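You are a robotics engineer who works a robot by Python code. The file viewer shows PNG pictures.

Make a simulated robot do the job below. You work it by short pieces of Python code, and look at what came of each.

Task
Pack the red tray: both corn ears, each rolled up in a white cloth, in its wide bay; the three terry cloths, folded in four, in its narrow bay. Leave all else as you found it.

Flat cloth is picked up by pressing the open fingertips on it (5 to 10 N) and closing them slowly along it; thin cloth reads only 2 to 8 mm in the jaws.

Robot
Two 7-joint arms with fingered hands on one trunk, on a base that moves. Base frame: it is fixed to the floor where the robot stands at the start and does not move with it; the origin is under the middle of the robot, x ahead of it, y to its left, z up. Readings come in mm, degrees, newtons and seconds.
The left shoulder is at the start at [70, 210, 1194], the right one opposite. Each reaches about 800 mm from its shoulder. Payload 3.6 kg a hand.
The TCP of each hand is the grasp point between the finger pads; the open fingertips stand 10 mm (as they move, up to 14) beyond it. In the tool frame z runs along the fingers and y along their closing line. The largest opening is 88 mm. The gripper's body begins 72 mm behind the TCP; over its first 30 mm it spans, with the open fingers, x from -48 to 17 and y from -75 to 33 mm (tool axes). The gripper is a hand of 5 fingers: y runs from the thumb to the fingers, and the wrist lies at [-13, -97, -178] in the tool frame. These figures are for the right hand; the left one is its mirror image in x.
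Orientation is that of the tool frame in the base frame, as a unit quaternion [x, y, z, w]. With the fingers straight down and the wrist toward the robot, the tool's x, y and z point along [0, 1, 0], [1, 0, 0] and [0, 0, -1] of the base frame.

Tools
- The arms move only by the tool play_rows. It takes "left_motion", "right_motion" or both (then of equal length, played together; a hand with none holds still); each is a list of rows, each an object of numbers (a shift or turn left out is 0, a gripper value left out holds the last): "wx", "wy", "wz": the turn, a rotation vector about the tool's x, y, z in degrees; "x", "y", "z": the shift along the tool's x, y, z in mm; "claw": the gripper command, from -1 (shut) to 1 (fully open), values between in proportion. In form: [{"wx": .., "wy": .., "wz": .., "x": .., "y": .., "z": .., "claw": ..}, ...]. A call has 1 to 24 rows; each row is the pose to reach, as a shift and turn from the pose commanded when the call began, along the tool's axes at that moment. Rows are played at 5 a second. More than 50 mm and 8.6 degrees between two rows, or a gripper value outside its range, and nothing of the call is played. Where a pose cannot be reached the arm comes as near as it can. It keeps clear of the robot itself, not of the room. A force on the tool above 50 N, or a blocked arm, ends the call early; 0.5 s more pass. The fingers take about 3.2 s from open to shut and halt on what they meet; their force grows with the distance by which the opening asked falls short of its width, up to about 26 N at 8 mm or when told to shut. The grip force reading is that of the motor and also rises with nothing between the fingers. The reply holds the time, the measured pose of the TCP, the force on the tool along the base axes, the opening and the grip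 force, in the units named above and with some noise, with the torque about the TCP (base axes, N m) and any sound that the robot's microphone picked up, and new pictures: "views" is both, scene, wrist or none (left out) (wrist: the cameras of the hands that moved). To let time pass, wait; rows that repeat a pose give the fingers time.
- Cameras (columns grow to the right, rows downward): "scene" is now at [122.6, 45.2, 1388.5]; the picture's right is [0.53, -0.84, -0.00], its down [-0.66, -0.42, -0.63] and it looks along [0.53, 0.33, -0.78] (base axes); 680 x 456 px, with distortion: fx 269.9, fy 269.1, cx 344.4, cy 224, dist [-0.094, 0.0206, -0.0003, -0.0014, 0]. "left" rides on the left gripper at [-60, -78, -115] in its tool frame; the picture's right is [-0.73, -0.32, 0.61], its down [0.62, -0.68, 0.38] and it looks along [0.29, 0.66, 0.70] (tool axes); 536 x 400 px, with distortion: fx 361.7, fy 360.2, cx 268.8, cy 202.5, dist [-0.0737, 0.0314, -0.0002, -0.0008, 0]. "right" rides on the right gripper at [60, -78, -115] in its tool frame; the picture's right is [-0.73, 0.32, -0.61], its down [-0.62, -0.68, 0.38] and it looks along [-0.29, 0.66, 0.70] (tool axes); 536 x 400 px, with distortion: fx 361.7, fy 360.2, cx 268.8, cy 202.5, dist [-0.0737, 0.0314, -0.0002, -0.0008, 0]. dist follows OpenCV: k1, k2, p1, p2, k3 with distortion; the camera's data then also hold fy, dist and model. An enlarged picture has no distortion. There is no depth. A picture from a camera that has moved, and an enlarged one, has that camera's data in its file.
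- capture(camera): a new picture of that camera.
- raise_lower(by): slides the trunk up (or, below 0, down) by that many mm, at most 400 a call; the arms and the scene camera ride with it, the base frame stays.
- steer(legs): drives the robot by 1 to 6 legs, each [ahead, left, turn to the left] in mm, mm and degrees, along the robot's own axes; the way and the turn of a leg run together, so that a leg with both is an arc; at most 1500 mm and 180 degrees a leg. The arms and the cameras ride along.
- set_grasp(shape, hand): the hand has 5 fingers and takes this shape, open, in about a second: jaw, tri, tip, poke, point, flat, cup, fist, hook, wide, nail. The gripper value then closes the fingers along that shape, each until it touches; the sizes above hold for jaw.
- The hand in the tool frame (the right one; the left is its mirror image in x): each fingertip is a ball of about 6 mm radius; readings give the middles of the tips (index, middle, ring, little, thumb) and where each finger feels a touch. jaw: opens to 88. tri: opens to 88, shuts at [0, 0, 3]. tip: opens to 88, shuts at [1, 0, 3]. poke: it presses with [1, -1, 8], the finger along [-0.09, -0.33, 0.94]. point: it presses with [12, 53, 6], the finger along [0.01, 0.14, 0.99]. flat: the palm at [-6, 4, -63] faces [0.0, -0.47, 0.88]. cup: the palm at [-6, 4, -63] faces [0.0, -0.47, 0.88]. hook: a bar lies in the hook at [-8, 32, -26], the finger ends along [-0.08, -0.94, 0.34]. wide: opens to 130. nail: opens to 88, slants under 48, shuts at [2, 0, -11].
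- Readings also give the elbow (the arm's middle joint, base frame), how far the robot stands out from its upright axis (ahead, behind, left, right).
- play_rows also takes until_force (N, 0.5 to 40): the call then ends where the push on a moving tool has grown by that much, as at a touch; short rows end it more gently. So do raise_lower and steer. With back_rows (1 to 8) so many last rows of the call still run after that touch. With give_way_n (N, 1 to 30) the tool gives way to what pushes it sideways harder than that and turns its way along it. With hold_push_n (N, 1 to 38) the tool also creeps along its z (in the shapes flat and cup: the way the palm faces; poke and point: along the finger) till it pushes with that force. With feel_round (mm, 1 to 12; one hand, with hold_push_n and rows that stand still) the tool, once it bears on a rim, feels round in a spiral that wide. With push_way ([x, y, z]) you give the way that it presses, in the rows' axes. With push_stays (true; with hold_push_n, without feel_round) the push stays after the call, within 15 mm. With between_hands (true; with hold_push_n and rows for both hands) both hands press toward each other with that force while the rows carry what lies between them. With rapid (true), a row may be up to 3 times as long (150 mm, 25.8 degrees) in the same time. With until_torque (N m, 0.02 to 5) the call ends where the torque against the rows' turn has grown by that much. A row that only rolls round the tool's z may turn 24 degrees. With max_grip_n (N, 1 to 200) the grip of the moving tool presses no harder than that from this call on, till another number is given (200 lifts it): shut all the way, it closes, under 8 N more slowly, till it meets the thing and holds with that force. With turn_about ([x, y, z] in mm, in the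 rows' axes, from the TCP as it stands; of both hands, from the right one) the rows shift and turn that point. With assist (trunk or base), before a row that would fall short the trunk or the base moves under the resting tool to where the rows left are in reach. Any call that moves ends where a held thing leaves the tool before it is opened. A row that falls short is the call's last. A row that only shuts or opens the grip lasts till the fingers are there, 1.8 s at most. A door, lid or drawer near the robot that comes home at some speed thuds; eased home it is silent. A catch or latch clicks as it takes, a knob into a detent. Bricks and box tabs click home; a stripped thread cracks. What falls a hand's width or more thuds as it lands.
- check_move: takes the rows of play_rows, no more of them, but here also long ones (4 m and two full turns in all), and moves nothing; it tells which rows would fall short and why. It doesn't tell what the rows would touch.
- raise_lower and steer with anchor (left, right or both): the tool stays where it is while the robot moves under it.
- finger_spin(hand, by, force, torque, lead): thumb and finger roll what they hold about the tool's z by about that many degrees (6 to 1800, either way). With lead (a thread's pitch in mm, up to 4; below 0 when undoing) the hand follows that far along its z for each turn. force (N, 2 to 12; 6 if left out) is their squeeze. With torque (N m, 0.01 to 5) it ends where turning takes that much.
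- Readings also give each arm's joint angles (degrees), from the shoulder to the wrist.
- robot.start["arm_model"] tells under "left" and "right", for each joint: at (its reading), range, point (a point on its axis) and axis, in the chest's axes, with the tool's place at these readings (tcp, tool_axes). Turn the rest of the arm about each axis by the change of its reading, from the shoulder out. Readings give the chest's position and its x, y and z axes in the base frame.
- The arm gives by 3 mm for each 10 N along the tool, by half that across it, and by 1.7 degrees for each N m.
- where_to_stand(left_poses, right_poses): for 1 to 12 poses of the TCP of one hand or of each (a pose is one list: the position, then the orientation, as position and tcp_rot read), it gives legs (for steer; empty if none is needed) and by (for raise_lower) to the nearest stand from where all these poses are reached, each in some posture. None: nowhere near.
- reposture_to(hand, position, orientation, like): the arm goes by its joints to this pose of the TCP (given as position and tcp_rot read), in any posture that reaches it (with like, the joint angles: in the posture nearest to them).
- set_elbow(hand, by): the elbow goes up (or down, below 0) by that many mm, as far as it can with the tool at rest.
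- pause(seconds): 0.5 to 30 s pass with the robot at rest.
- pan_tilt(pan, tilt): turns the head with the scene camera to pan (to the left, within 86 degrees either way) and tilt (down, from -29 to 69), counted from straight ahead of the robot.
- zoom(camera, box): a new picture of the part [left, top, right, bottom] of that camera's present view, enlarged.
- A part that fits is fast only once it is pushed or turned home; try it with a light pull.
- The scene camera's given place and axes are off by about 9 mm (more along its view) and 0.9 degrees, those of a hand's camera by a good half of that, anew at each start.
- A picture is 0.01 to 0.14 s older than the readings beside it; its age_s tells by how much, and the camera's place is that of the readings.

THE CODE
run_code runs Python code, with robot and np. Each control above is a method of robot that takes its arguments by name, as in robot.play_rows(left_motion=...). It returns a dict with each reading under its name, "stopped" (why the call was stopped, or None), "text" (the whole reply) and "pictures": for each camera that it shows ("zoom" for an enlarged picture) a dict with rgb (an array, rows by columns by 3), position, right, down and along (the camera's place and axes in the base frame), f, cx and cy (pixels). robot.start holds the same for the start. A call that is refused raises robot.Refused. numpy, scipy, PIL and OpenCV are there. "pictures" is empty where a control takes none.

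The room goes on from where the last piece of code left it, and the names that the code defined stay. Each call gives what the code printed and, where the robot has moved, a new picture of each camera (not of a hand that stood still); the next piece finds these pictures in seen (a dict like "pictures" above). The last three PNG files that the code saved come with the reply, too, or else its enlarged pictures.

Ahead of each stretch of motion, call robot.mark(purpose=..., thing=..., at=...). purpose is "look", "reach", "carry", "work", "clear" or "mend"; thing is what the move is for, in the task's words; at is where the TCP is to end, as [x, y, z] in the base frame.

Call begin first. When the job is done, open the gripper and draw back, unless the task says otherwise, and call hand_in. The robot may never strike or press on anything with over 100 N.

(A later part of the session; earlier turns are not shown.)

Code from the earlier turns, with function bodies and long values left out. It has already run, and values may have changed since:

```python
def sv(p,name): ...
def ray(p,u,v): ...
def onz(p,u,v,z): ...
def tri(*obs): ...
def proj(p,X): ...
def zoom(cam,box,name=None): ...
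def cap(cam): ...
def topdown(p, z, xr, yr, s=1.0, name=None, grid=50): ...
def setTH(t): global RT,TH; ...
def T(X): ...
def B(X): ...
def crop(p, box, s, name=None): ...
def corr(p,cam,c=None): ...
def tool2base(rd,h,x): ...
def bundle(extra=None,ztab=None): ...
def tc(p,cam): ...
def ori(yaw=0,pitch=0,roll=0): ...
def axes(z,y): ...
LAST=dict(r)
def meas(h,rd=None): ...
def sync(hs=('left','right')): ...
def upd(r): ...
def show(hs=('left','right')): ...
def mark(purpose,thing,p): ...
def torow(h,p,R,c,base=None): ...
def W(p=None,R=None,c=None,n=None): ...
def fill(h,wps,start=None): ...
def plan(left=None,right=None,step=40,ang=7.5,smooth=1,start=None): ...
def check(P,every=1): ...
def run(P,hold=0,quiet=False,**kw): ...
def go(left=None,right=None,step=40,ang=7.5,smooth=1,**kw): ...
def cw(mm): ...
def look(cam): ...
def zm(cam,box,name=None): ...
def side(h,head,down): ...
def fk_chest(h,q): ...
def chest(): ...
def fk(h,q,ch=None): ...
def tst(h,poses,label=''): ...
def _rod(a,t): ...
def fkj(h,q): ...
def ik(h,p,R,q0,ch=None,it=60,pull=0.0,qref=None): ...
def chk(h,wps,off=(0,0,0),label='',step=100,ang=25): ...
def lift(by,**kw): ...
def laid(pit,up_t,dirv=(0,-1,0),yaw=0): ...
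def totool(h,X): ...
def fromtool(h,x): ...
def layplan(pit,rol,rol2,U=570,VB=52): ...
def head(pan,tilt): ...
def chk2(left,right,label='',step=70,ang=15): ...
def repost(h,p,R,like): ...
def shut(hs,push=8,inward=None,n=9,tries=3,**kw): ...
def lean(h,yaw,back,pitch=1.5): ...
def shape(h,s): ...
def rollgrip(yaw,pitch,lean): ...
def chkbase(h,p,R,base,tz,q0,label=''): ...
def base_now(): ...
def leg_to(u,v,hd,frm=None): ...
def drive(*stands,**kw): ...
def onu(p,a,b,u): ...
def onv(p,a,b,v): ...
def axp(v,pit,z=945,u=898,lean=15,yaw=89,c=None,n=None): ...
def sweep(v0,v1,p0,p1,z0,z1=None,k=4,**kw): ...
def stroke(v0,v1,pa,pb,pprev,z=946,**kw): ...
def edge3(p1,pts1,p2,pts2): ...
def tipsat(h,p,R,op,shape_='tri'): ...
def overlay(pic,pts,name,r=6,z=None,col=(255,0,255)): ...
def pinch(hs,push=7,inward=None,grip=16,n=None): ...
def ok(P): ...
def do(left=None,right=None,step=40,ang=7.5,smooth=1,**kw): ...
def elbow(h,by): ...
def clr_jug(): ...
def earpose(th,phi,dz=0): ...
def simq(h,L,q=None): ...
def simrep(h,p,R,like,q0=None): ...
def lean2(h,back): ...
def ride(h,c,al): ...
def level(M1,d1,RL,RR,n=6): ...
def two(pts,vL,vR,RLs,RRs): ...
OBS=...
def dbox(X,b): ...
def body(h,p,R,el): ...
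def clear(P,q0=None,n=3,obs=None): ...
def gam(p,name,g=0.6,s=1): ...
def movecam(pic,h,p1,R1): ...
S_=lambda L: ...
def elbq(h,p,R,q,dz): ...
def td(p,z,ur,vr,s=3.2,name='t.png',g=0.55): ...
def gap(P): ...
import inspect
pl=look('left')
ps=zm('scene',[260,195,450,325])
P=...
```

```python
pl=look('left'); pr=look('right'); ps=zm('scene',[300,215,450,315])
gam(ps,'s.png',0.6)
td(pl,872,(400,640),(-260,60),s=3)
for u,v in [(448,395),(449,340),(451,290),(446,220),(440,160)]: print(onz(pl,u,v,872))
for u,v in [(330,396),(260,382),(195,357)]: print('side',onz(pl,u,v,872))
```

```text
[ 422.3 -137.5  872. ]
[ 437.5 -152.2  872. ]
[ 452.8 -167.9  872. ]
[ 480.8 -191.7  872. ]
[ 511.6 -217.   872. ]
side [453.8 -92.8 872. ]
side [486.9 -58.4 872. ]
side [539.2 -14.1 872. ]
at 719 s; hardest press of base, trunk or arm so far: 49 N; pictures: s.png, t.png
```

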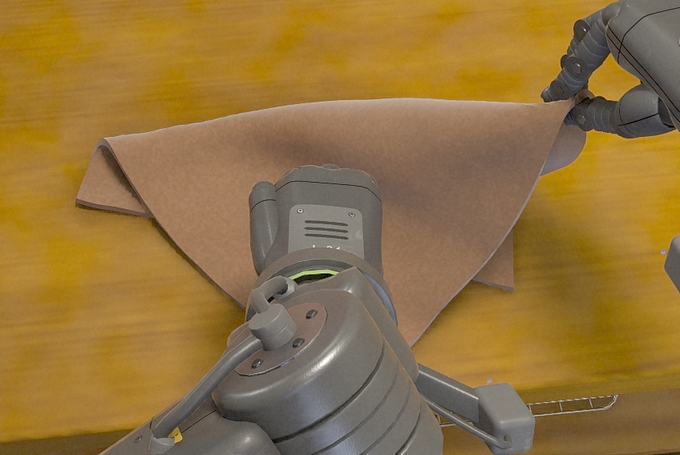

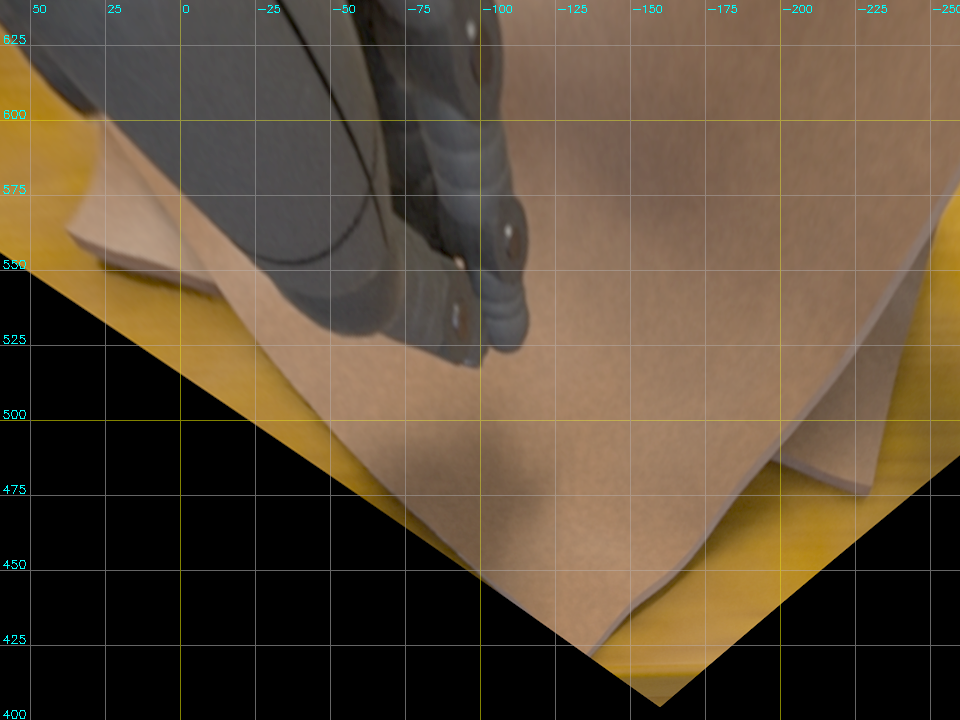

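```python
print(base_now())
q0=LAST['left_joint angles']
for base in [(17,-14,0),(0,-40,0)]:
  for yaw,pit in [(-15,35),(0,35),(10,35),(0,45),(10,50),(20,45)]:
    for p in ([400,-120,872],):
        chkbase('left',p,ori(yaw,pit),base,1344,q0,label=str((yaw,pit)))
        R=ori(yaw,pit); print('    wrist',np.array(p)+R.apply([13,-97,-178]))
```

```text
[ 82.3 -14.1  -0.2]
(-15, 35) (17, -14, 0) 1344 [ -1.6   3.1 -61.1  84.5 -73.4 -45.6  84.9] 0.0 elbow [  91.2  186.9 1036.3]
    wrist [228.  -60.5 962.2]
(0, 35) (17, -14, 0) 1344 [ -3.7  -6.1 -59.   76.5 -81.3 -58.6  91. ] 0.0 elbow [  81.1  138.4 1041.6]
    wrist [ 218.4 -107.   962.2]
(10, 35) (17, -14, 0) 1344 [ -4.  -13.  -56.7  69.2 -86.  -66.8  95.6] 0.0 elbow [  81.   103.3 1050.4]
    wrist [ 218.9 -138.7  962.2]
(0, 45) (17, -14, 0) 1344 [ -1.4  -6.1 -63.2  68.2 -93.6 -63.4 104.9] 0.0 elbow [  91.3  137.3 1041.8]
    wrist [ 205.5 -107.   929.3]
(10, 50) (17, -14, 0) 1344 [  -0.   -14.9  -61.6   53.2 -100.6  -75.5  113.4] 0.0 elbow [  99.6   92.1 1054.5]
    wrist [ 202.1 -141.7  912.1]
(20, 45) (17, -14, 0) 1344 [  0.4 -22.1 -56.4  47.5 -97.8 -80.8 112.2] 0.0 elbow [ 103.8   58.  1069.4]
    wrist [ 212.8 -174.3  929.3]
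(-15, 35) (0, -40, 0) 1344 [ -1.2   6.3 -58.4  87.  -70.7 -42.9  83.8] 0.0 elbow [  77.9  179.  1036.4]
    wrist [228.  -60.5 962.2]
(0, 35) (0, -40, 0) 1344 [ -3.2  -2.7 -56.7  80.1 -78.7 -56.1  89.4] 0.0 elbow [  67.6  131.3 1038.6]
    wrist [ 218.4 -107.   962.2]
(10, 35) (0, -40, 0) 1344 [ -3.7  -9.4 -54.4  73.5 -83.6 -64.2  93.5] 0.0 elbow [  66.5   96.4 1045.1]
    wrist [ 218.9 -138.7  962.2]
(0, 45) (0, -40, 0) 1344 [ -0.9  -2.3 -61.2  72.2 -91.7 -60.7 104.1] 0.0 elbow [  77.9  132.1 1038.6]
    wrist [ 205.5 -107.   929.3]
(10, 50) (0, -40, 0) 1344 [  0.1 -10.6 -59.7  58.9 -99.4 -72.4 112. ] 0.0 elbow [  83.9   88.9 1047.4]
    wrist [ 202.1 -141.7  912.1]
(20, 45) (0, -40, 0) 1344 [ -0.1 -17.7 -54.4  54.5 -97.  -77.5 109.6] 0.0 elbow [  85.1   54.3 1059.1]
    wrist [ 212.8 -174.3  929.3]
at 719 s; hardest press of base, trunk or arm so far: 49 N; pictures: none, as the robot has not moved
```

```python
for du,dv in [(65,0),(80,30)]:
  for yaw,pit in [(-15,35),(0,35),(10,35)]:
    o=np.array([du,dv,0]); R=ori(yaw,pit); hd=np.array([np.cos(np.radians(yaw)),np.sin(np.radians(yaw)),0])
    p=np.array([400,-120,872])+o
    P=plan(left=[W(p-45*hd+[0,0,45],R),W(p-45*hd,R),W(p,R)])
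    print(du,dv,yaw,pit,ok(P))
```

```text
65 0 -15 35 True
65 0 0 35 True
CHECK 7 ["left hand would fall short: row 6, 7 (row 6: the arm would meet the robot's body; short by 11.0 mm and 0.0 degrees; the last pose is in reach with the trunk moved by -100.0 mm; with assist the robot looks for a place from which the rows are in reach)"]
65 0 10 35 False
80 30 -15 35 True
80 30 0 35 True
80 30 10 35 True
at 719 s; hardest press of base, trunk or arm so far: 49 N; pictures: scene
```

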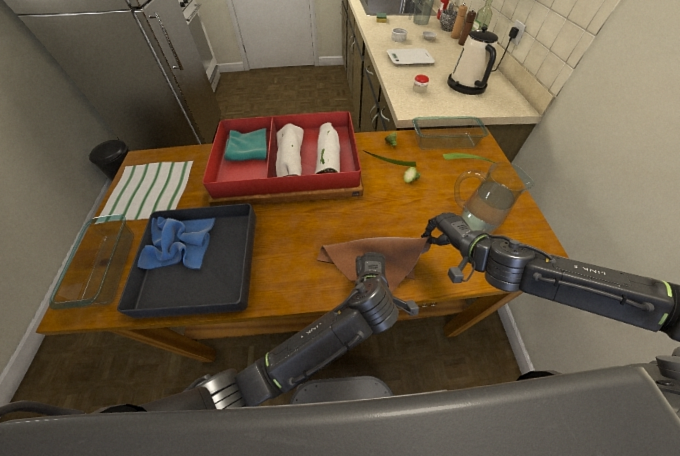

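```python
mark('mend','brown terry cloth',[449,-240,1010])
r=drive((7,-14,0))
show()
pl=look('left'); gam(pl,'l.png',0.6,1.6)
ps=zm('scene',[280,190,430,290]); gam(ps,'s.png',0.6)
td(pl,872,(340,560),(-230,20),s=3)
```

```text
base [ 10.3 -11.1  -0.5] None
['hardest press of base, trunk or arm so far: 49 N', 'stops so far: 1']
left: p=[ 405.2 -117.6  927.6] z=[0.2, -0.04, -0.98] y=[0.96, -0.17, 0.2] F=[-0.  -0.8  0.3] w=0.0 gf=2.5 q=[8.5, 1.0, -61.1, 100.4, -30.8, -73.3, 54.4] elbow=[ 141.3  176.7 1043. ]
right: p=[ 451.2 -240.  1009.6] z=[0.33, 0.25, -0.91] y=[0.91, 0.19, 0.37] F=[ 2.3 -1.1 -1.3] w=0.0 gf=16.2 q=[20.3, 74.6, -59.9, 126.5, -10.9, -30.9, 88.8] elbow=[ 127.6 -512.8 1250. ]
t 720.8 stopped None trunk z 1344.4
at 721 s; hardest press of base, trunk or arm so far: 49 N; pictures: scene, right, left, l.png, s.png, t.png
```

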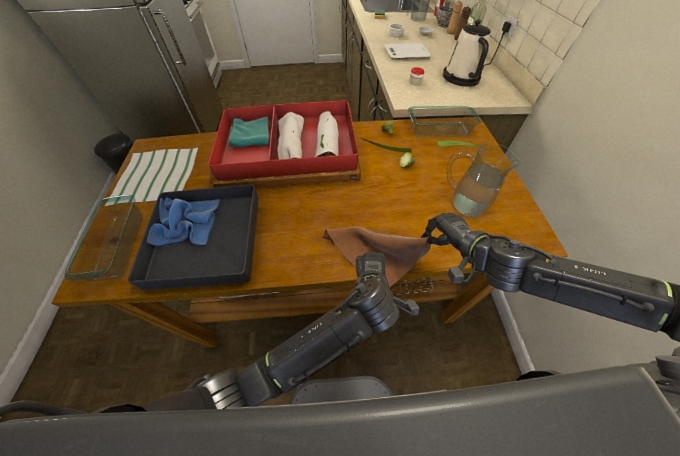

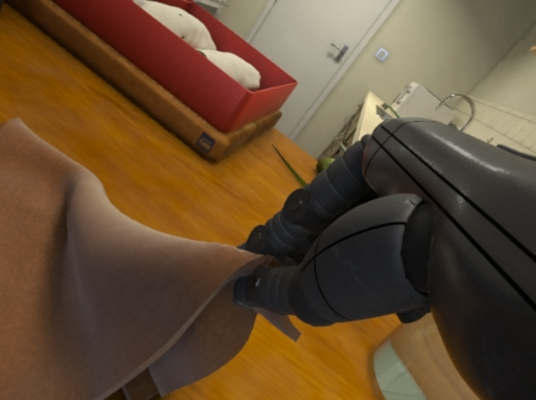

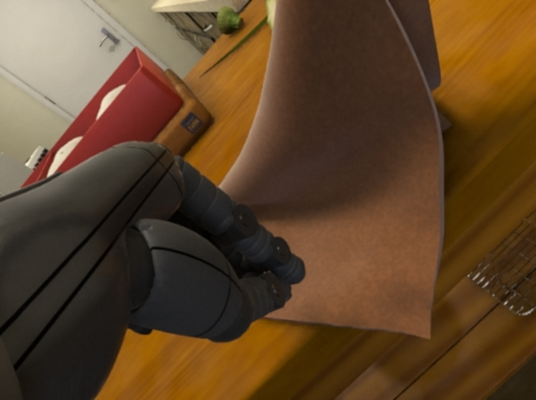

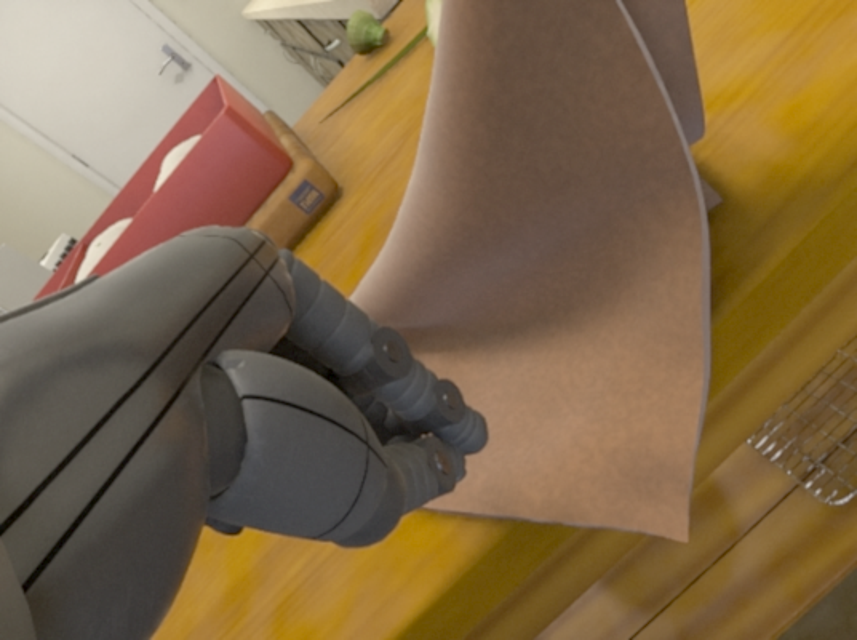

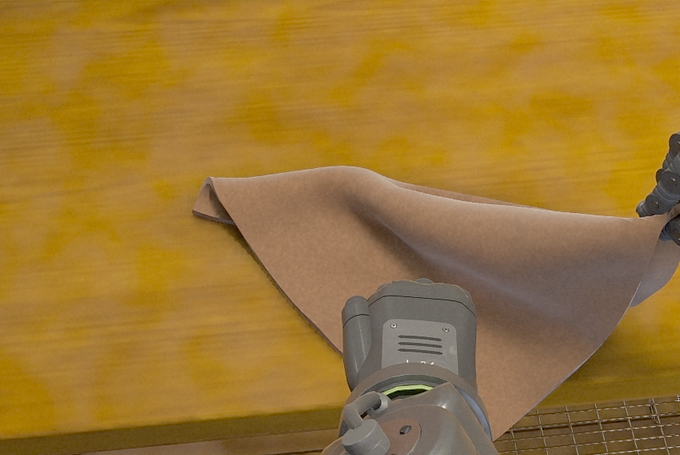

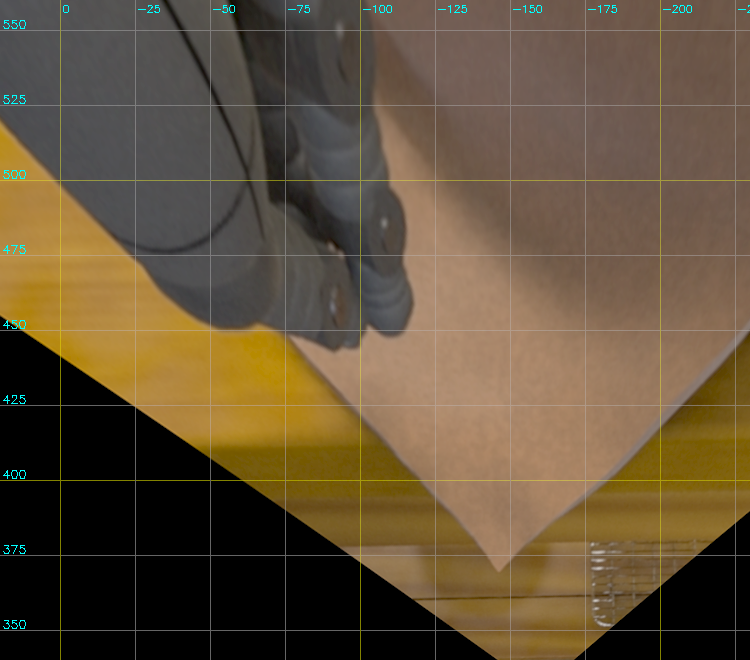

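```python
pl0=pl
R=ori(0,38)
mark('reach','brown terry cloth',[398,-141,874])
P=plan(left=[W([385,-128,915],ori(-6,26),cw(24)),W([366,-140,886],R,cw(44))],step=25,ang=6)
clear(P); print(gap(P)); assert ok(P)
run(P,hold=2)
pl=look('left'); gam(pl,'l.png',0.6,1.6)
```

```text
left [(('knuck', 'table'), 88), (('palm', 'table'), 104), (('heel', 'table'), 151)]
(61, 'cam', 'cam')
left_mean force: [1.26, -2.21, 0.82] / right_mean force: [2.24, -1.06, -1.11] / left joints allow a turn about the tool's z of: [190.0, 0.0] / hardest press of base, trunk or arm so far: 49 N / stops so far: 1
left: p=[ 365.6 -139.7  885.6] z=[0.62, 0.0, -0.78] y=[0.78, 0.0, 0.62] F=[ 1.1 -2.6  1.2] w=41.6 gf=0.0 q=[4.5, -3.6, -77.1, 76.2, -73.6, -75.1, 96.2] elbow=[ 112.   149.5 1041. ]
t 722.6 stopped None trunk z 1344.1
at 723 s; hardest press of base, trunk or arm so far: 49 N; pictures: scene, left, l.png
```

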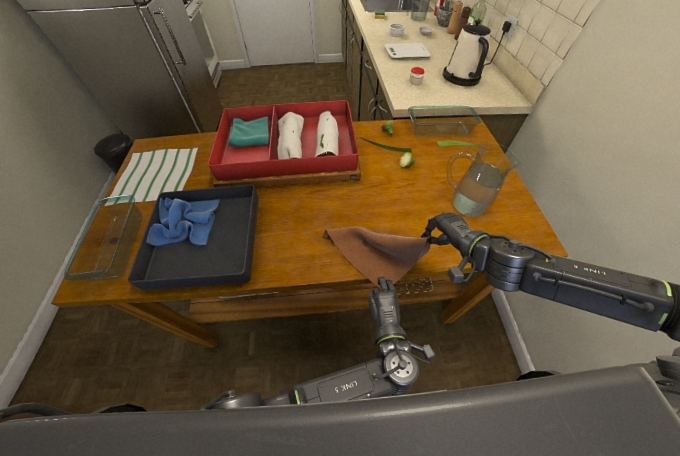

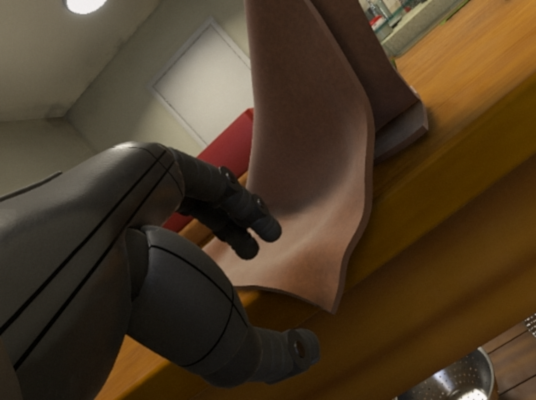

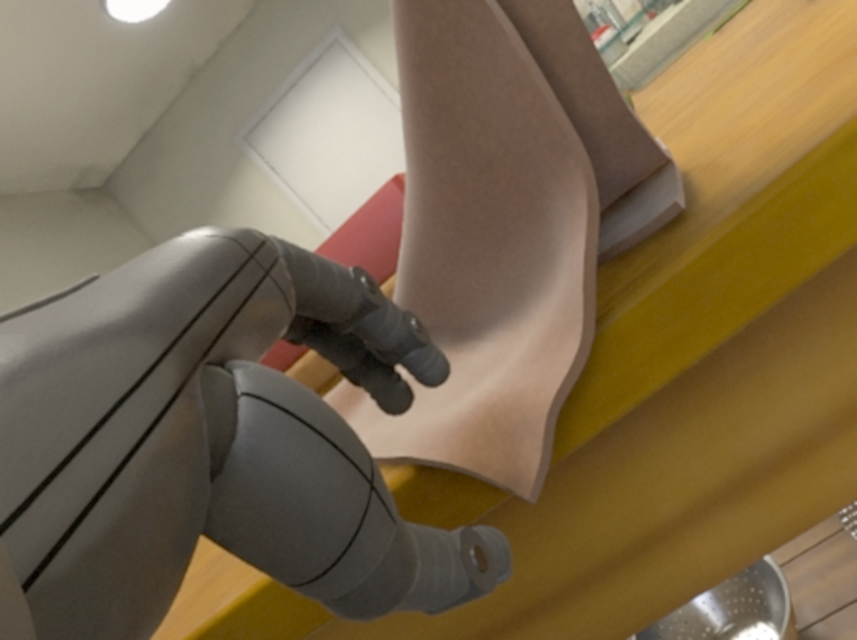

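```python
print(tri((pl0,687/1.6,542/1.6),(pl,535/1.6,501/1.6)))
print(proj(pl,tipsat('left',*meas('left'),41.6))*1.6)
print(tipsat('left',*meas('left'),41.6))
e=edge3(pl,[(552/1.6,440/1.6),(572/1.6,385/1.6),(592/1.6,335/1.6)],pl0,[(687/1.6,542/1.6),(693/1.6,470/1.6),(708/1.6,390/1.6),(710/1.6,300/1.6),(708/1.6,230/1.6)])
print(e)
e=edge3(pl,[(490/1.6,482/1.6),(440/1.6,466/1.6),(385/1.6,460/1.6)],pl0,[(687/1.6,542/1.6),(620/1.6,530/1.6),(520/1.6,520/1.6),(430/1.6,511/1.6)])
print(e)
# table edge
for u,v in [(560,430),(700,290),(850,150)]: print(onz(pl,u/1.6,v/1.6,867.5))
```

```text
(array([ 380.2, -144.1,  849.6]), [0.4, 0.4])
[[429.4 369.3]
 [395.2 397.5]
 [481.8 546.2]]
[[ 388.8 -146.   899.8]
 [ 388.8 -131.6  899.7]
 [ 346.2 -139.7  866.5]]
[(array([ 389.3, -158.9,  858.3]), 0.1), (array([ 396.5, -173.6,  865.9]), 0.2), (array([ 405. , -187.3,  871.7]), 0.1)]
[(array([ 386. , -135.8,  860.5]), 0.0), (array([ 399.6, -120.9,  869.4]), 0.0), (array([429.3, -91. , 874.1]), 0.1)]
[ 371.8 -167.3  867.5]
[ 391.4 -219.2  867.5]
[ 406.3 -275.6  867.5]
at 723 s; hardest press of base, trunk or arm so far: 49 N; pictures: none, as the robot has not moved
```

```python
R=ori(-3,38)
def tcp_for_thumb(h,th,R,op): return np.array(th,float)-R.apply([0,-(op/2+6.2),3])
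pts=[([352,-142,845],62),([366,-143,832],70),([387,-143.5,832],70),([389,-143.5,848],58),([390,-143.5,866],40)]
ws=[W(tcp_for_thumb('left',t,R,op),R,cw(op),n=n) for (t,op),n in zip(pts,[4,2,3,3,4])]
for w in ws: print(w['p'], tipsat('left',w['p'],R,(w['c']+1)*44)[0])
P=plan(left=ws,step=20)
clear(P); print(gap(P)); assert ok(P)
mark('reach','brown terry cloth',ws[-1]['p'])
run(P,hold=1)
pl=look('left'); gam(pl,'l.png',0.6,1.6)
```

```text
[ 379.4 -143.4  870.3] [ 410.4 -151.5  890.6]
[ 396.6 -144.6  859.7] [ 430.7 -152.8  882.5]
[ 417.6 -145.1  859.7] [ 451.7 -153.3  882.5]
[ 414.9 -144.9  872. ] [ 444.2 -152.8  891.1]
[ 408.8 -144.5  884.5] [ 431.1 -152.1  898. ]
left [(('knuck', 'table'), 34), (('palm', 'table'), 48), (('heel', 'table'), 96)]
(120, 'wrist', 'cam')
left joints allow a turn about the tool's z of: [140.0, 0.0] / hardest press of base, trunk or arm so far: 49 N / stops so far: 1
left: p=[ 408.4 -144.5  884.5] z=[0.62, -0.03, -0.79] y=[0.79, -0.04, 0.62] F=[ 1.1 -2.6  1. ] w=38.9 gf=0.1 q=[12.7, -3.2, -79.4, 73.3, -65.7, -72.3, 97.1] elbow=[ 153.8  150.4 1049. ]
t 726.5 stopped None trunk z 1344.5
at 727 s; hardest press of base, trunk or arm so far: 49 N; pictures: scene, left, l.png
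```

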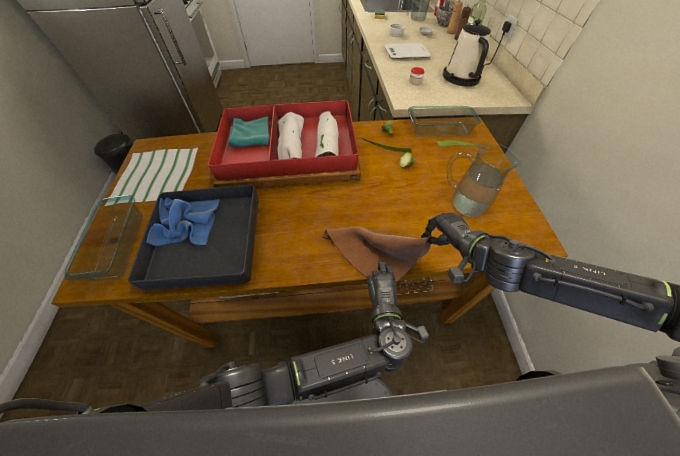

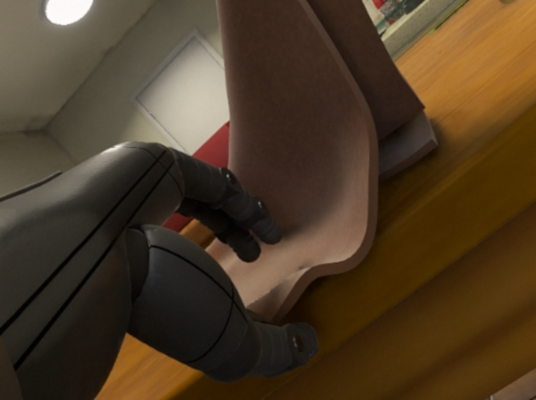

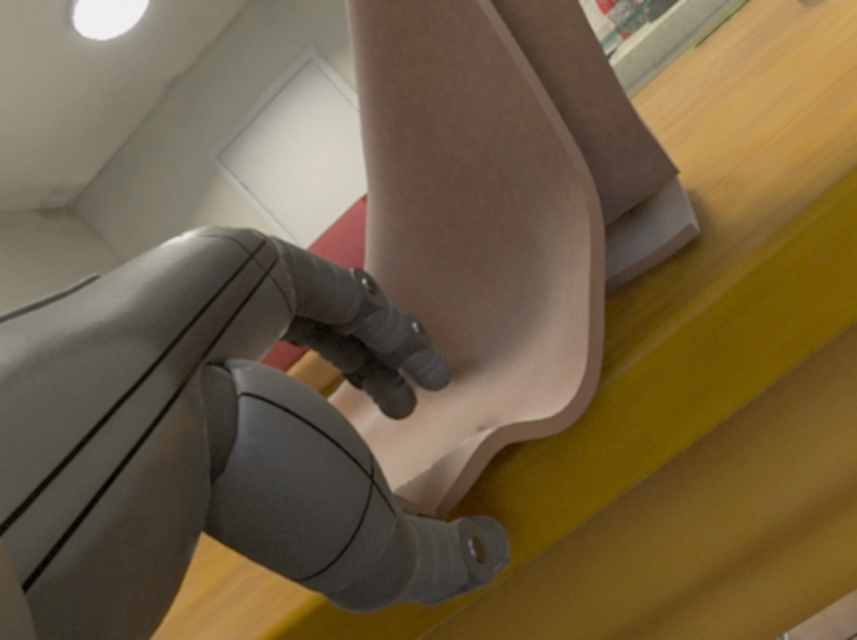

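```python
z1=zm('left',[200,200,380,380]); gam(z1,'l.png',0.5,1.5)
z2=zm('scene',[345,240,420,300]); gam(z2,'s.png',0.6)
pr=look('right'); gam(pr,'r.png',0.6,1.2)
print(tipsat('left',*meas('left'),38.9))
for u,v in [(440,516),(480,440),(550,425),(590,390),(393,492)]:
    print((u,v),onv(pl,u/1.6,v/1.6,-144),onv(pl,u/1.6,v/1.6,-160))
```

```text
[[ 430.3 -152.   897.7]
 [ 431.  -137.6  897.7]
 [ 390.1 -143.6  866.3]]
(440, 516) [ 384.2 -144.   880.5] [ 352.5 -160.   894.8]
(480, 440) [ 443.6 -144.   866.7] [ 395.5 -160.   884.8]
(550, 425) [ 541.  -144.   813.1] [ 466.1 -160.   846. ]
(590, 390) [ 777.3 -144.   712.5] [ 637.4 -160.   773.1]
(393, 492) [ 376.8 -144.   894.6] [ 347.1 -160.   905.1]
at 727 s; hardest press of base, trunk or arm so far: 49 N; pictures: l.png, s.png, r.png
```

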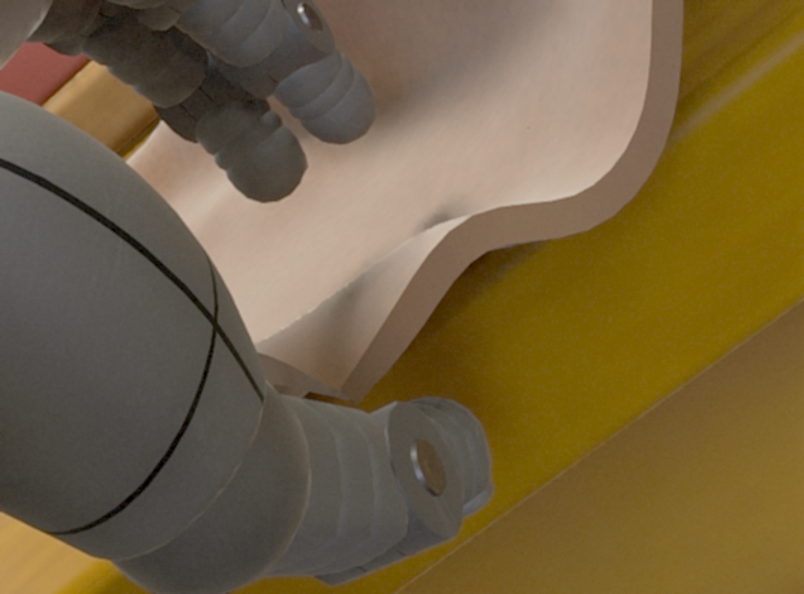

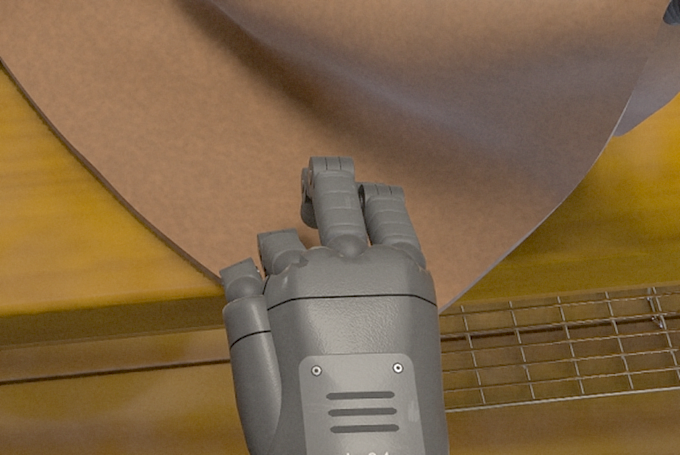

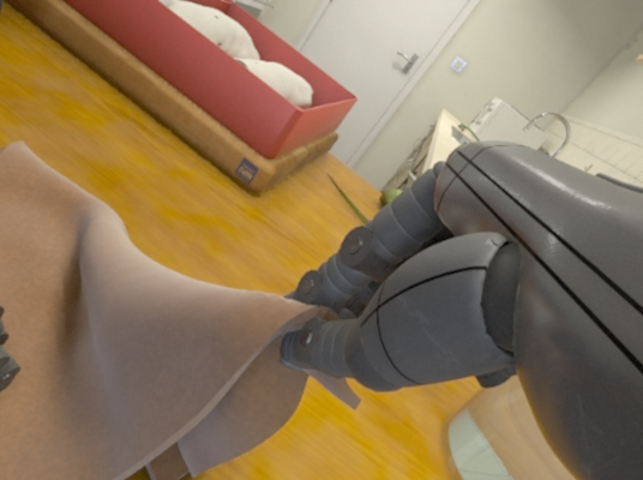

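```python
R=ori(-3,38)
pts=[([381,-143.5,872],40),([381,-143.5,884],40),([393,-143.5,882],36)]
ws=[W(tcp_for_thumb('left',t,R,op),R,cw(op),n=n) for (t,op),n in zip(pts,[2,2,3])]
P=plan(left=ws,step=20,smooth=0)
assert ok(P)
run(P,hold=1)
z1=zm('left',[200,200,380,380]); gam(z1,'l.png',0.5,1.5)
```

```text
left joints allow a turn about the tool's z of: [140.0, -10.0] / hardest press of base, trunk or arm so far: 49 N / stops so far: 1
left: p=[ 409.8 -144.   899.7] z=[0.62, -0.03, -0.79] y=[0.79, -0.04, 0.62] F=[ 0.7 -2.6  1.1] w=35.4 gf=0.0 q=[12.5, -2.3, -78.5, 77.3, -65.0, -72.8, 93.8] elbow=[ 153.2  155.7 1048. ]
t 728.4 stopped None trunk z 1344.5
at 728 s; hardest press of base, trunk or arm so far: 49 N; pictures: scene, left, l.png
```

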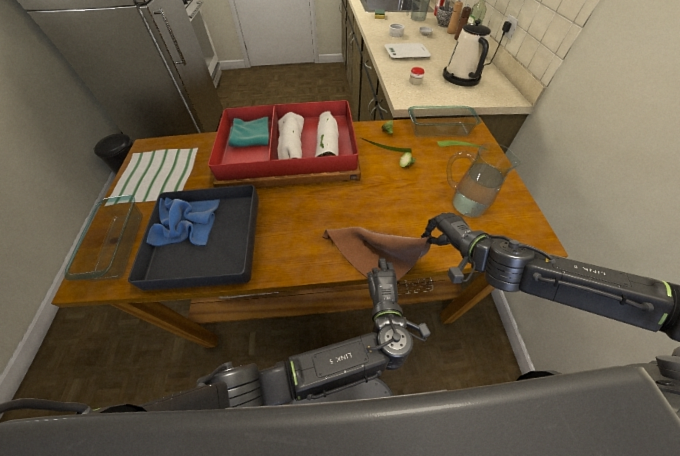

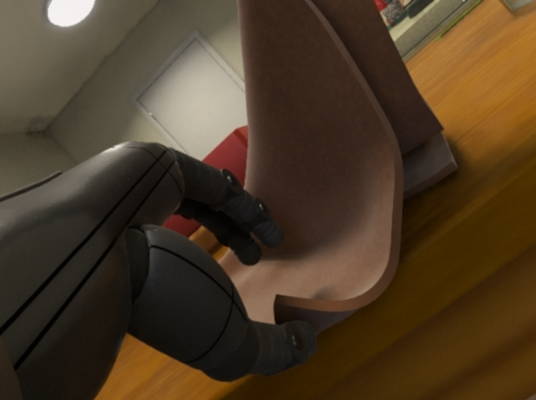

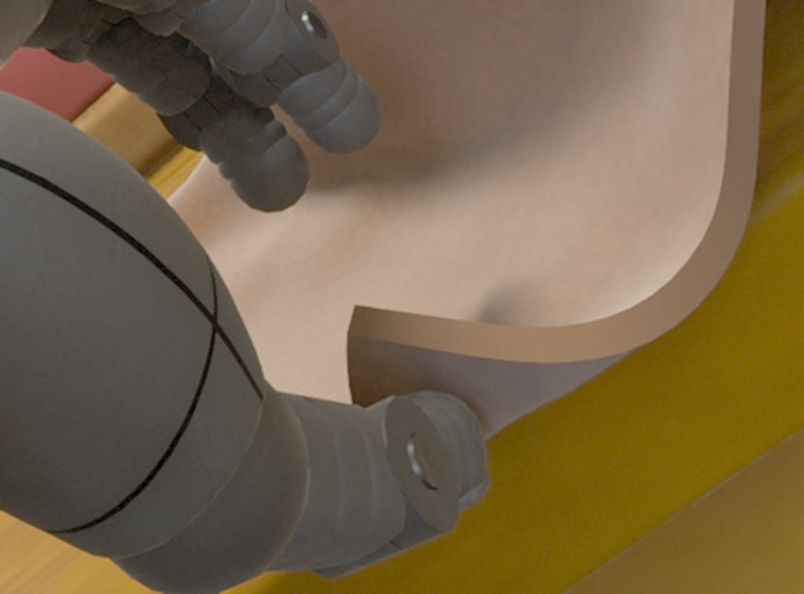

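```python
pl=look('left'); print(onv(pl,277,297,-144),onv(pl,277,297,-147))
pts=[([398,-144,879],26),([398,-144,878],0)]
ws=[W(tcp_for_thumb('left',t,R,op),R,cw(op),n=n) for (t,op),n in zip(pts,[3,6])]
P=plan(left=ws,step=20,smooth=0)
assert ok(P)
mark('reach','brown terry cloth',ws[-1]['p'])
run(P,hold=3,max_grip_n=16)
print([l for l in LAST['text'].split('\n') if 'fingertips' in l])
z1=zm('left',[200,200,380,380]); gam(z1,'l.png',0.5,1.5)
```

```text
[ 402.4 -144.   896.5] [ 395.5 -147.   899.2]
left_mean force: [1.9, -2.22, 1.15] / right_mean force: [2.33, -1.28, -1.35] / left joints allow a turn about the tool's z of: [150.0, -10.0] / hardest press of base, trunk or arm so far: 49 N / stops so far: 1
left: p=[ 400.5 -143.6  884.8] z=[0.62, -0.03, -0.79] y=[0.79, -0.04, 0.62] F=[ 1.3 -2.8  1.1] w=0.0 gf=16.4 q=[11.5, -2.8, -79.3, 74.3, -66.7, -72.7, 96.7] elbow=[ 148.3  152.9 1047. ]
t 731.3 stopped None trunk z 1344.5
['left_fingertips: [[-7.1, 1.8, 3.9], [7.1, 4.5, 5.0], [21.1, -5.9, -49.2], [30.2, -6.4, -54.2], [0.9, -7.5, 3.0]]', 'right_fingertips: [[7.5, -0.1, 3.3], [-6.6, 3.2, 3.8], [-20.6, -3.5, -55.0], [-30.9, -5.2, -58.9], [-0.4, -9.1, 4.1]]']
at 731 s; hardest press of base, trunk or arm so far: 49 N; pictures: scene, left, l.png
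```

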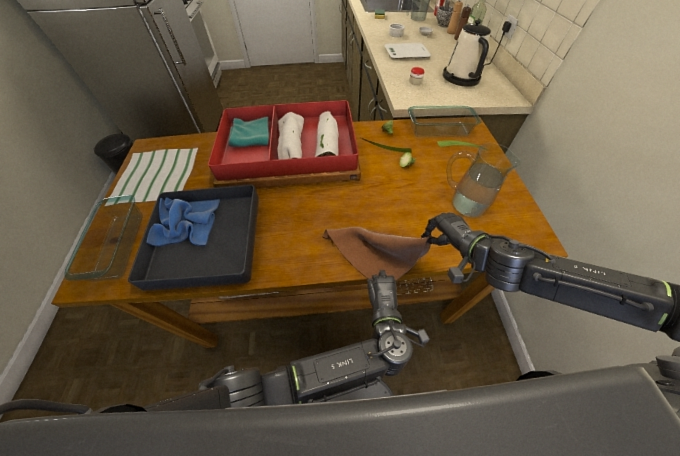

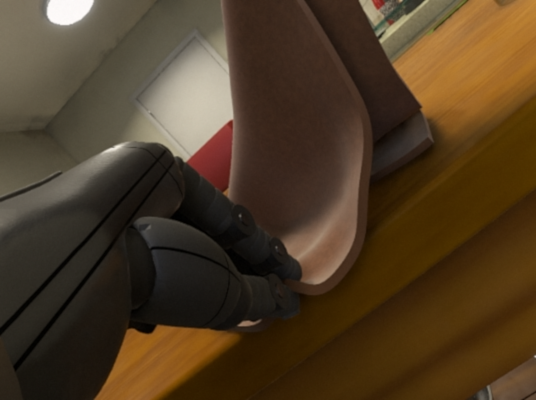

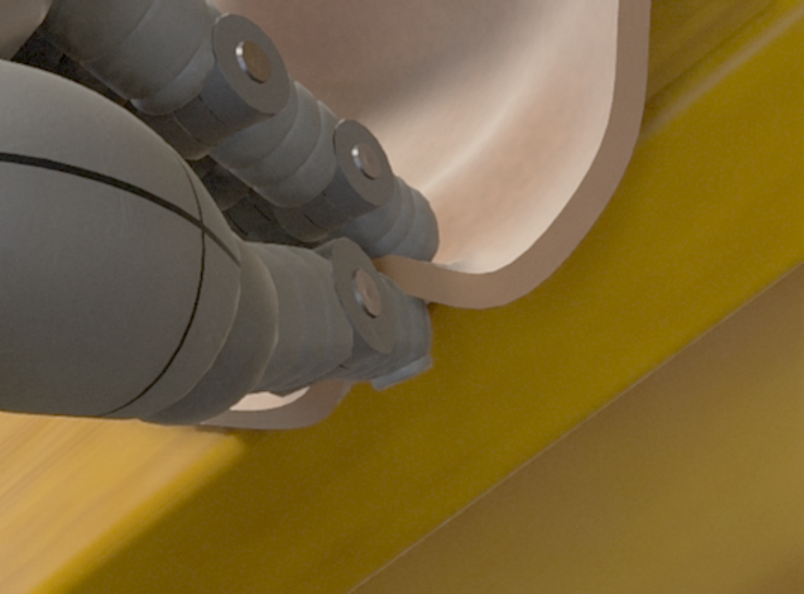

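```python
vL,vR=58,-160
RL=ori(-8,30,-35); RR=ori(0,33,12)
P=plan(left=[W([412,-135,925],ori(-5,36,-5)),W([455,-60,1030],ori(-10,32,-20)),W([520,20,1130],ori(-8,30,-30)),W([550,vL,1160],RL)],
       right=[W([455,-240,1030]),W([480,-225,1090],ori(8,26,11)),W([525,-185,1145],ori(3,31,12)),W([550,vR,1160],RR)],step=28)
clear(P); print(gap(P)); print([round(np.linalg.norm(a[0]-b[0])) for a,b in zip(P['left'],P['right'])])
for h in P: print(h,[s[0].round(0) for s in simq(h,P[h])][::4])
assert ok(P)
mark('work','brown terry cloth',[550,vL,1160])
run(P,hold=2)
ps=zm('scene',[270,90,450,270]); gam(ps,'s.png',0.6,1.3)
```

```text
left [(('knuck', 'table'), 78), (('palm', 'table'), 86), (('heel', 'table'), 127)]
right [(('knuck', 'jug'), 135), (('palm', 'jug'), 159), (('palm', 'table'), 185)]
(102, 'cam', 'cam')
[159, 156, 158, 161, 167, 173, 178, 183, 188, 194, 200, 206, 212, 218]
left [array([ 12.,   2., -78.,  84., -62., -69.,  92.]), array([ 18.,  21., -70., 113., -38., -59.,  81.]), array([ 29.,  36., -62., 124., -11., -50.,  79.]), array([ 40.,  49., -57., 123.,  14., -37.,  78.])]
right [array([ 23.,  75., -60., 127.,  -7., -32.,  87.]), array([ 28.,  75., -59., 132.,   0., -37.,  84.]), array([ 35.,  69., -57., 133.,   5., -47.,  80.]), array([ 42.,  58., -56., 131.,   6., -58.,  77.])]
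left_mean force: [-1.12, -2.91, 0.86] / right_mean force: [2.45, -1.15, -1.79] / left joints allow a turn about the tool's z of: [320.0, -50.0] / right joints allow a turn about the tool's z of: [20.0, -50.0] / hardest press of base, trunk or arm so far: 49 N / stops so far: 1
left: p=[ 548.4   58.4 1160.4] z=[0.33, -0.62, -0.71] y=[0.86, -0.12, 0.5] F=[-1.4 -2.5  0.8] w=0.0 gf=15.9 q=[41.4, 51.9, -54.2, 120.9, 21.7, -32.6, 73.6] elbow=[ 233.5  423.  1200. ]
right: p=[ 549.1 -158.2 1160.6] z=[0.53, 0.21, -0.82] y=[0.84, 0.0, 0.55] F=[ 2.  -1.6 -1.5] w=0.0 gf=16.9 q=[43.1, 53.9, -56.4, 129.8, 4.3, -61.8, 76.3] elbow=[ 225.8 -458.  1209. ]
t 735.8 stopped None trunk z 1344.2
at 736 s; hardest press of base, trunk or arm so far: 49 N; pictures: scene, right, left, s.png
```

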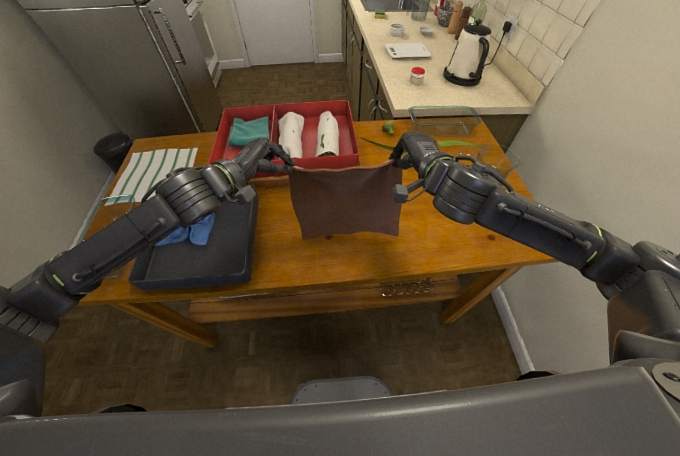

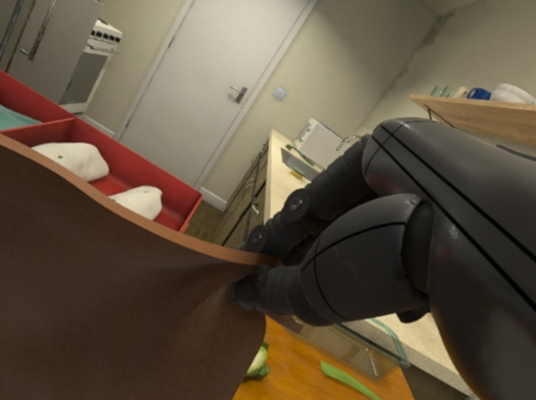

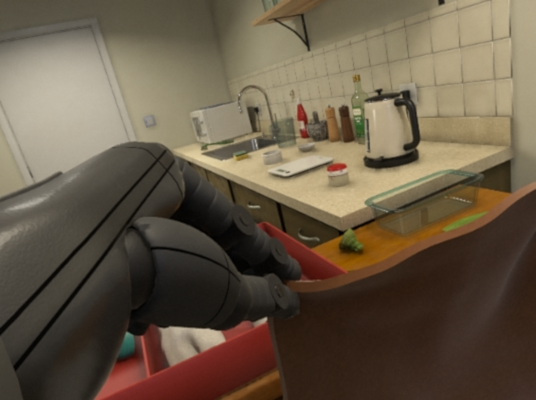

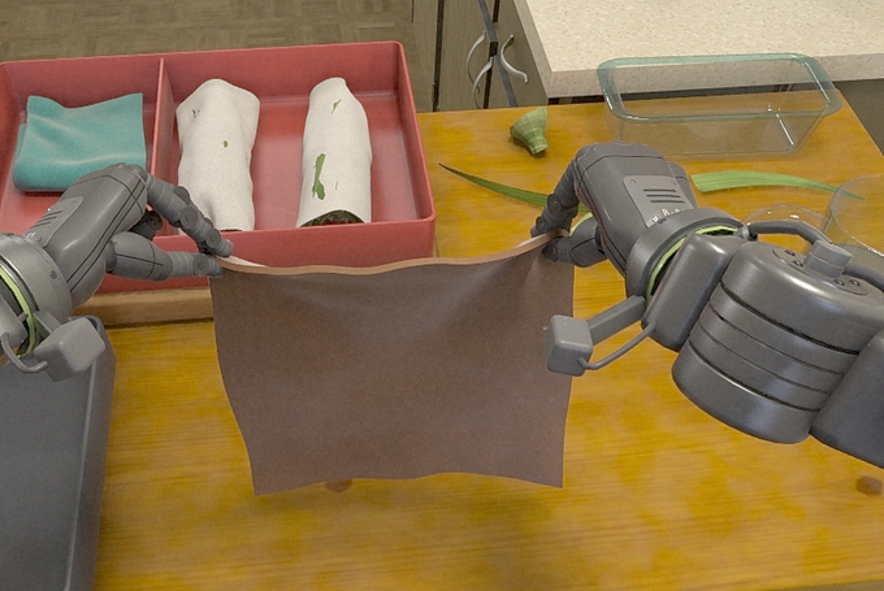

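```python
for u,v in [(255,494),(563,488),(410,476),(209,275),(573,300)]:
    print([onu(ps,u/1.3,v/1.3,uu).round() for uu in (535,550,565)])
z1=zm('left',[200,200,380,380]); gam(z1,'l.png',0.5,1.2)
z2=zm('right',[160,200,340,380]); gam(z2,'r.png',0.5,1.2)
print([l for l in LAST['text'].split('\n') if 'fingertips' in l])
```

```text
[array([535.,  64., 891.]), array([550.,  68., 867.]), array([565.,  71., 842.])]
[array([ 535., -213.,  866.]), array([ 550., -220.,  841.]), array([ 565., -227.,  816.])]
[array([535., -71., 904.]), array([550., -73., 880.]), array([565., -75., 856.])]
[array([ 535.,   60., 1154.]), array([ 550.,   63., 1139.]), array([ 565.,   66., 1125.])]
[array([ 535., -177., 1113.]), array([ 550., -183., 1097.]), array([ 565., -189., 1081.])]
['left_fingertips: [[-7.1, 1.8, 3.9], [6.7, 4.4, 3.7], [21.8, -3.8, -56.1], [30.2, -4.5, -59.3], [0.9, -7.5, 3.0]]', 'right_fingertips: [[7.5, -0.1, 3.3], [-6.6, 3.2, 3.8], [-20.6, -3.5, -55.0], [-30.9, -5.2, -58.9], [-0.9, -7.7, 4.8]]']
at 738 s; hardest press of base, trunk or arm so far: 49 N; pictures: l.png, r.png
```

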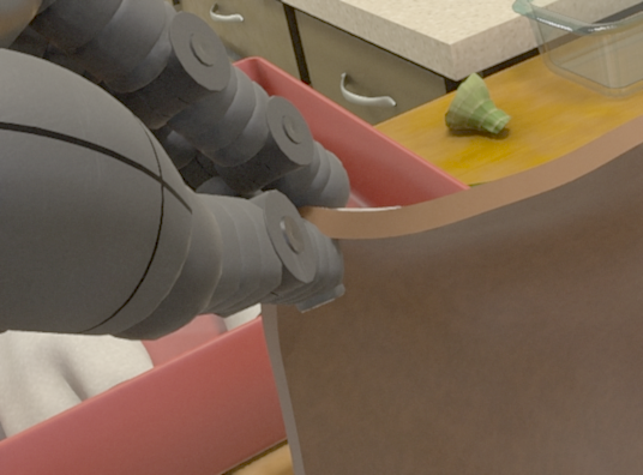

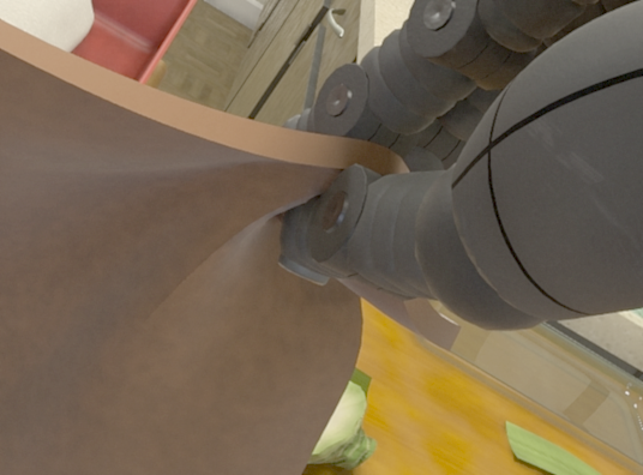

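```python
vL,vR=60,-162
RL2=ori(-15,33,-30); RR2=ori(0,34,10)
L,R_=two([(554,1136),(600,1108),(700,1012)],vL,vR,[RL,RL,RL2],[RR,RR,RR2])
P=plan(left=L,right=R_,step=16)
clear(P); print(gap(P)); assert ok(P)
mark('work','brown terry cloth',[700,vL,1012])
run(P,hold=2)
ps=zm('scene',[270,140,450,290]); gam(ps,'s.png',0.6,1.3)
td(ps,872,(430,760),(-260,140),s=2.4)
```

```text
left [(('knuck', 'trayF'), 77), (('knuck', 'div'), 88), (('knuck', 'rolls'), 92)]
right [(('fore0.2', 'jug'), 123), (('wrist', 'jug'), 125), (('heel', 'jug'), 129)]
(171, 'cam', 'cam')
left_mean force: [-0.89, -2.78, 0.95] / right_mean force: [2.36, -0.71, -1.92] / left joints allow a turn about the tool's z of: [30.0, -140.0] / right joints allow a turn about the tool's z of: [110.0, -110.0] / hardest press of base, trunk or arm so far: 49 N / stops so far: 1
left: p=[ 698.8   60.8 1012.3] z=[0.33, -0.6, -0.73] y=[0.81, -0.21, 0.55] F=[-1.8 -2.3  1.5] w=0.0 gf=16.1 q=[58.6, 29.5, -83.6, 59.9, 29.7, 9.0, 64.3] elbow=[ 324.6  320.9 1201. ]
right: p=[ 699.1 -161.2 1012.7] z=[0.55, 0.17, -0.82] y=[0.83, 0.0, 0.56] F=[ 1.9 -1.1 -1.7] w=0.0 gf=15.5 q=[42.3, 30.7, -58.0, 78.0, -12.9, -30.8, 78.4] elbow=[ 275.6 -360.8 1150. ]
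t 741.3 stopped None trunk z 1344.0
at 742 s; hardest press of base, trunk or arm so far: 49 N; pictures: scene, right, left, s.png, t.png
```

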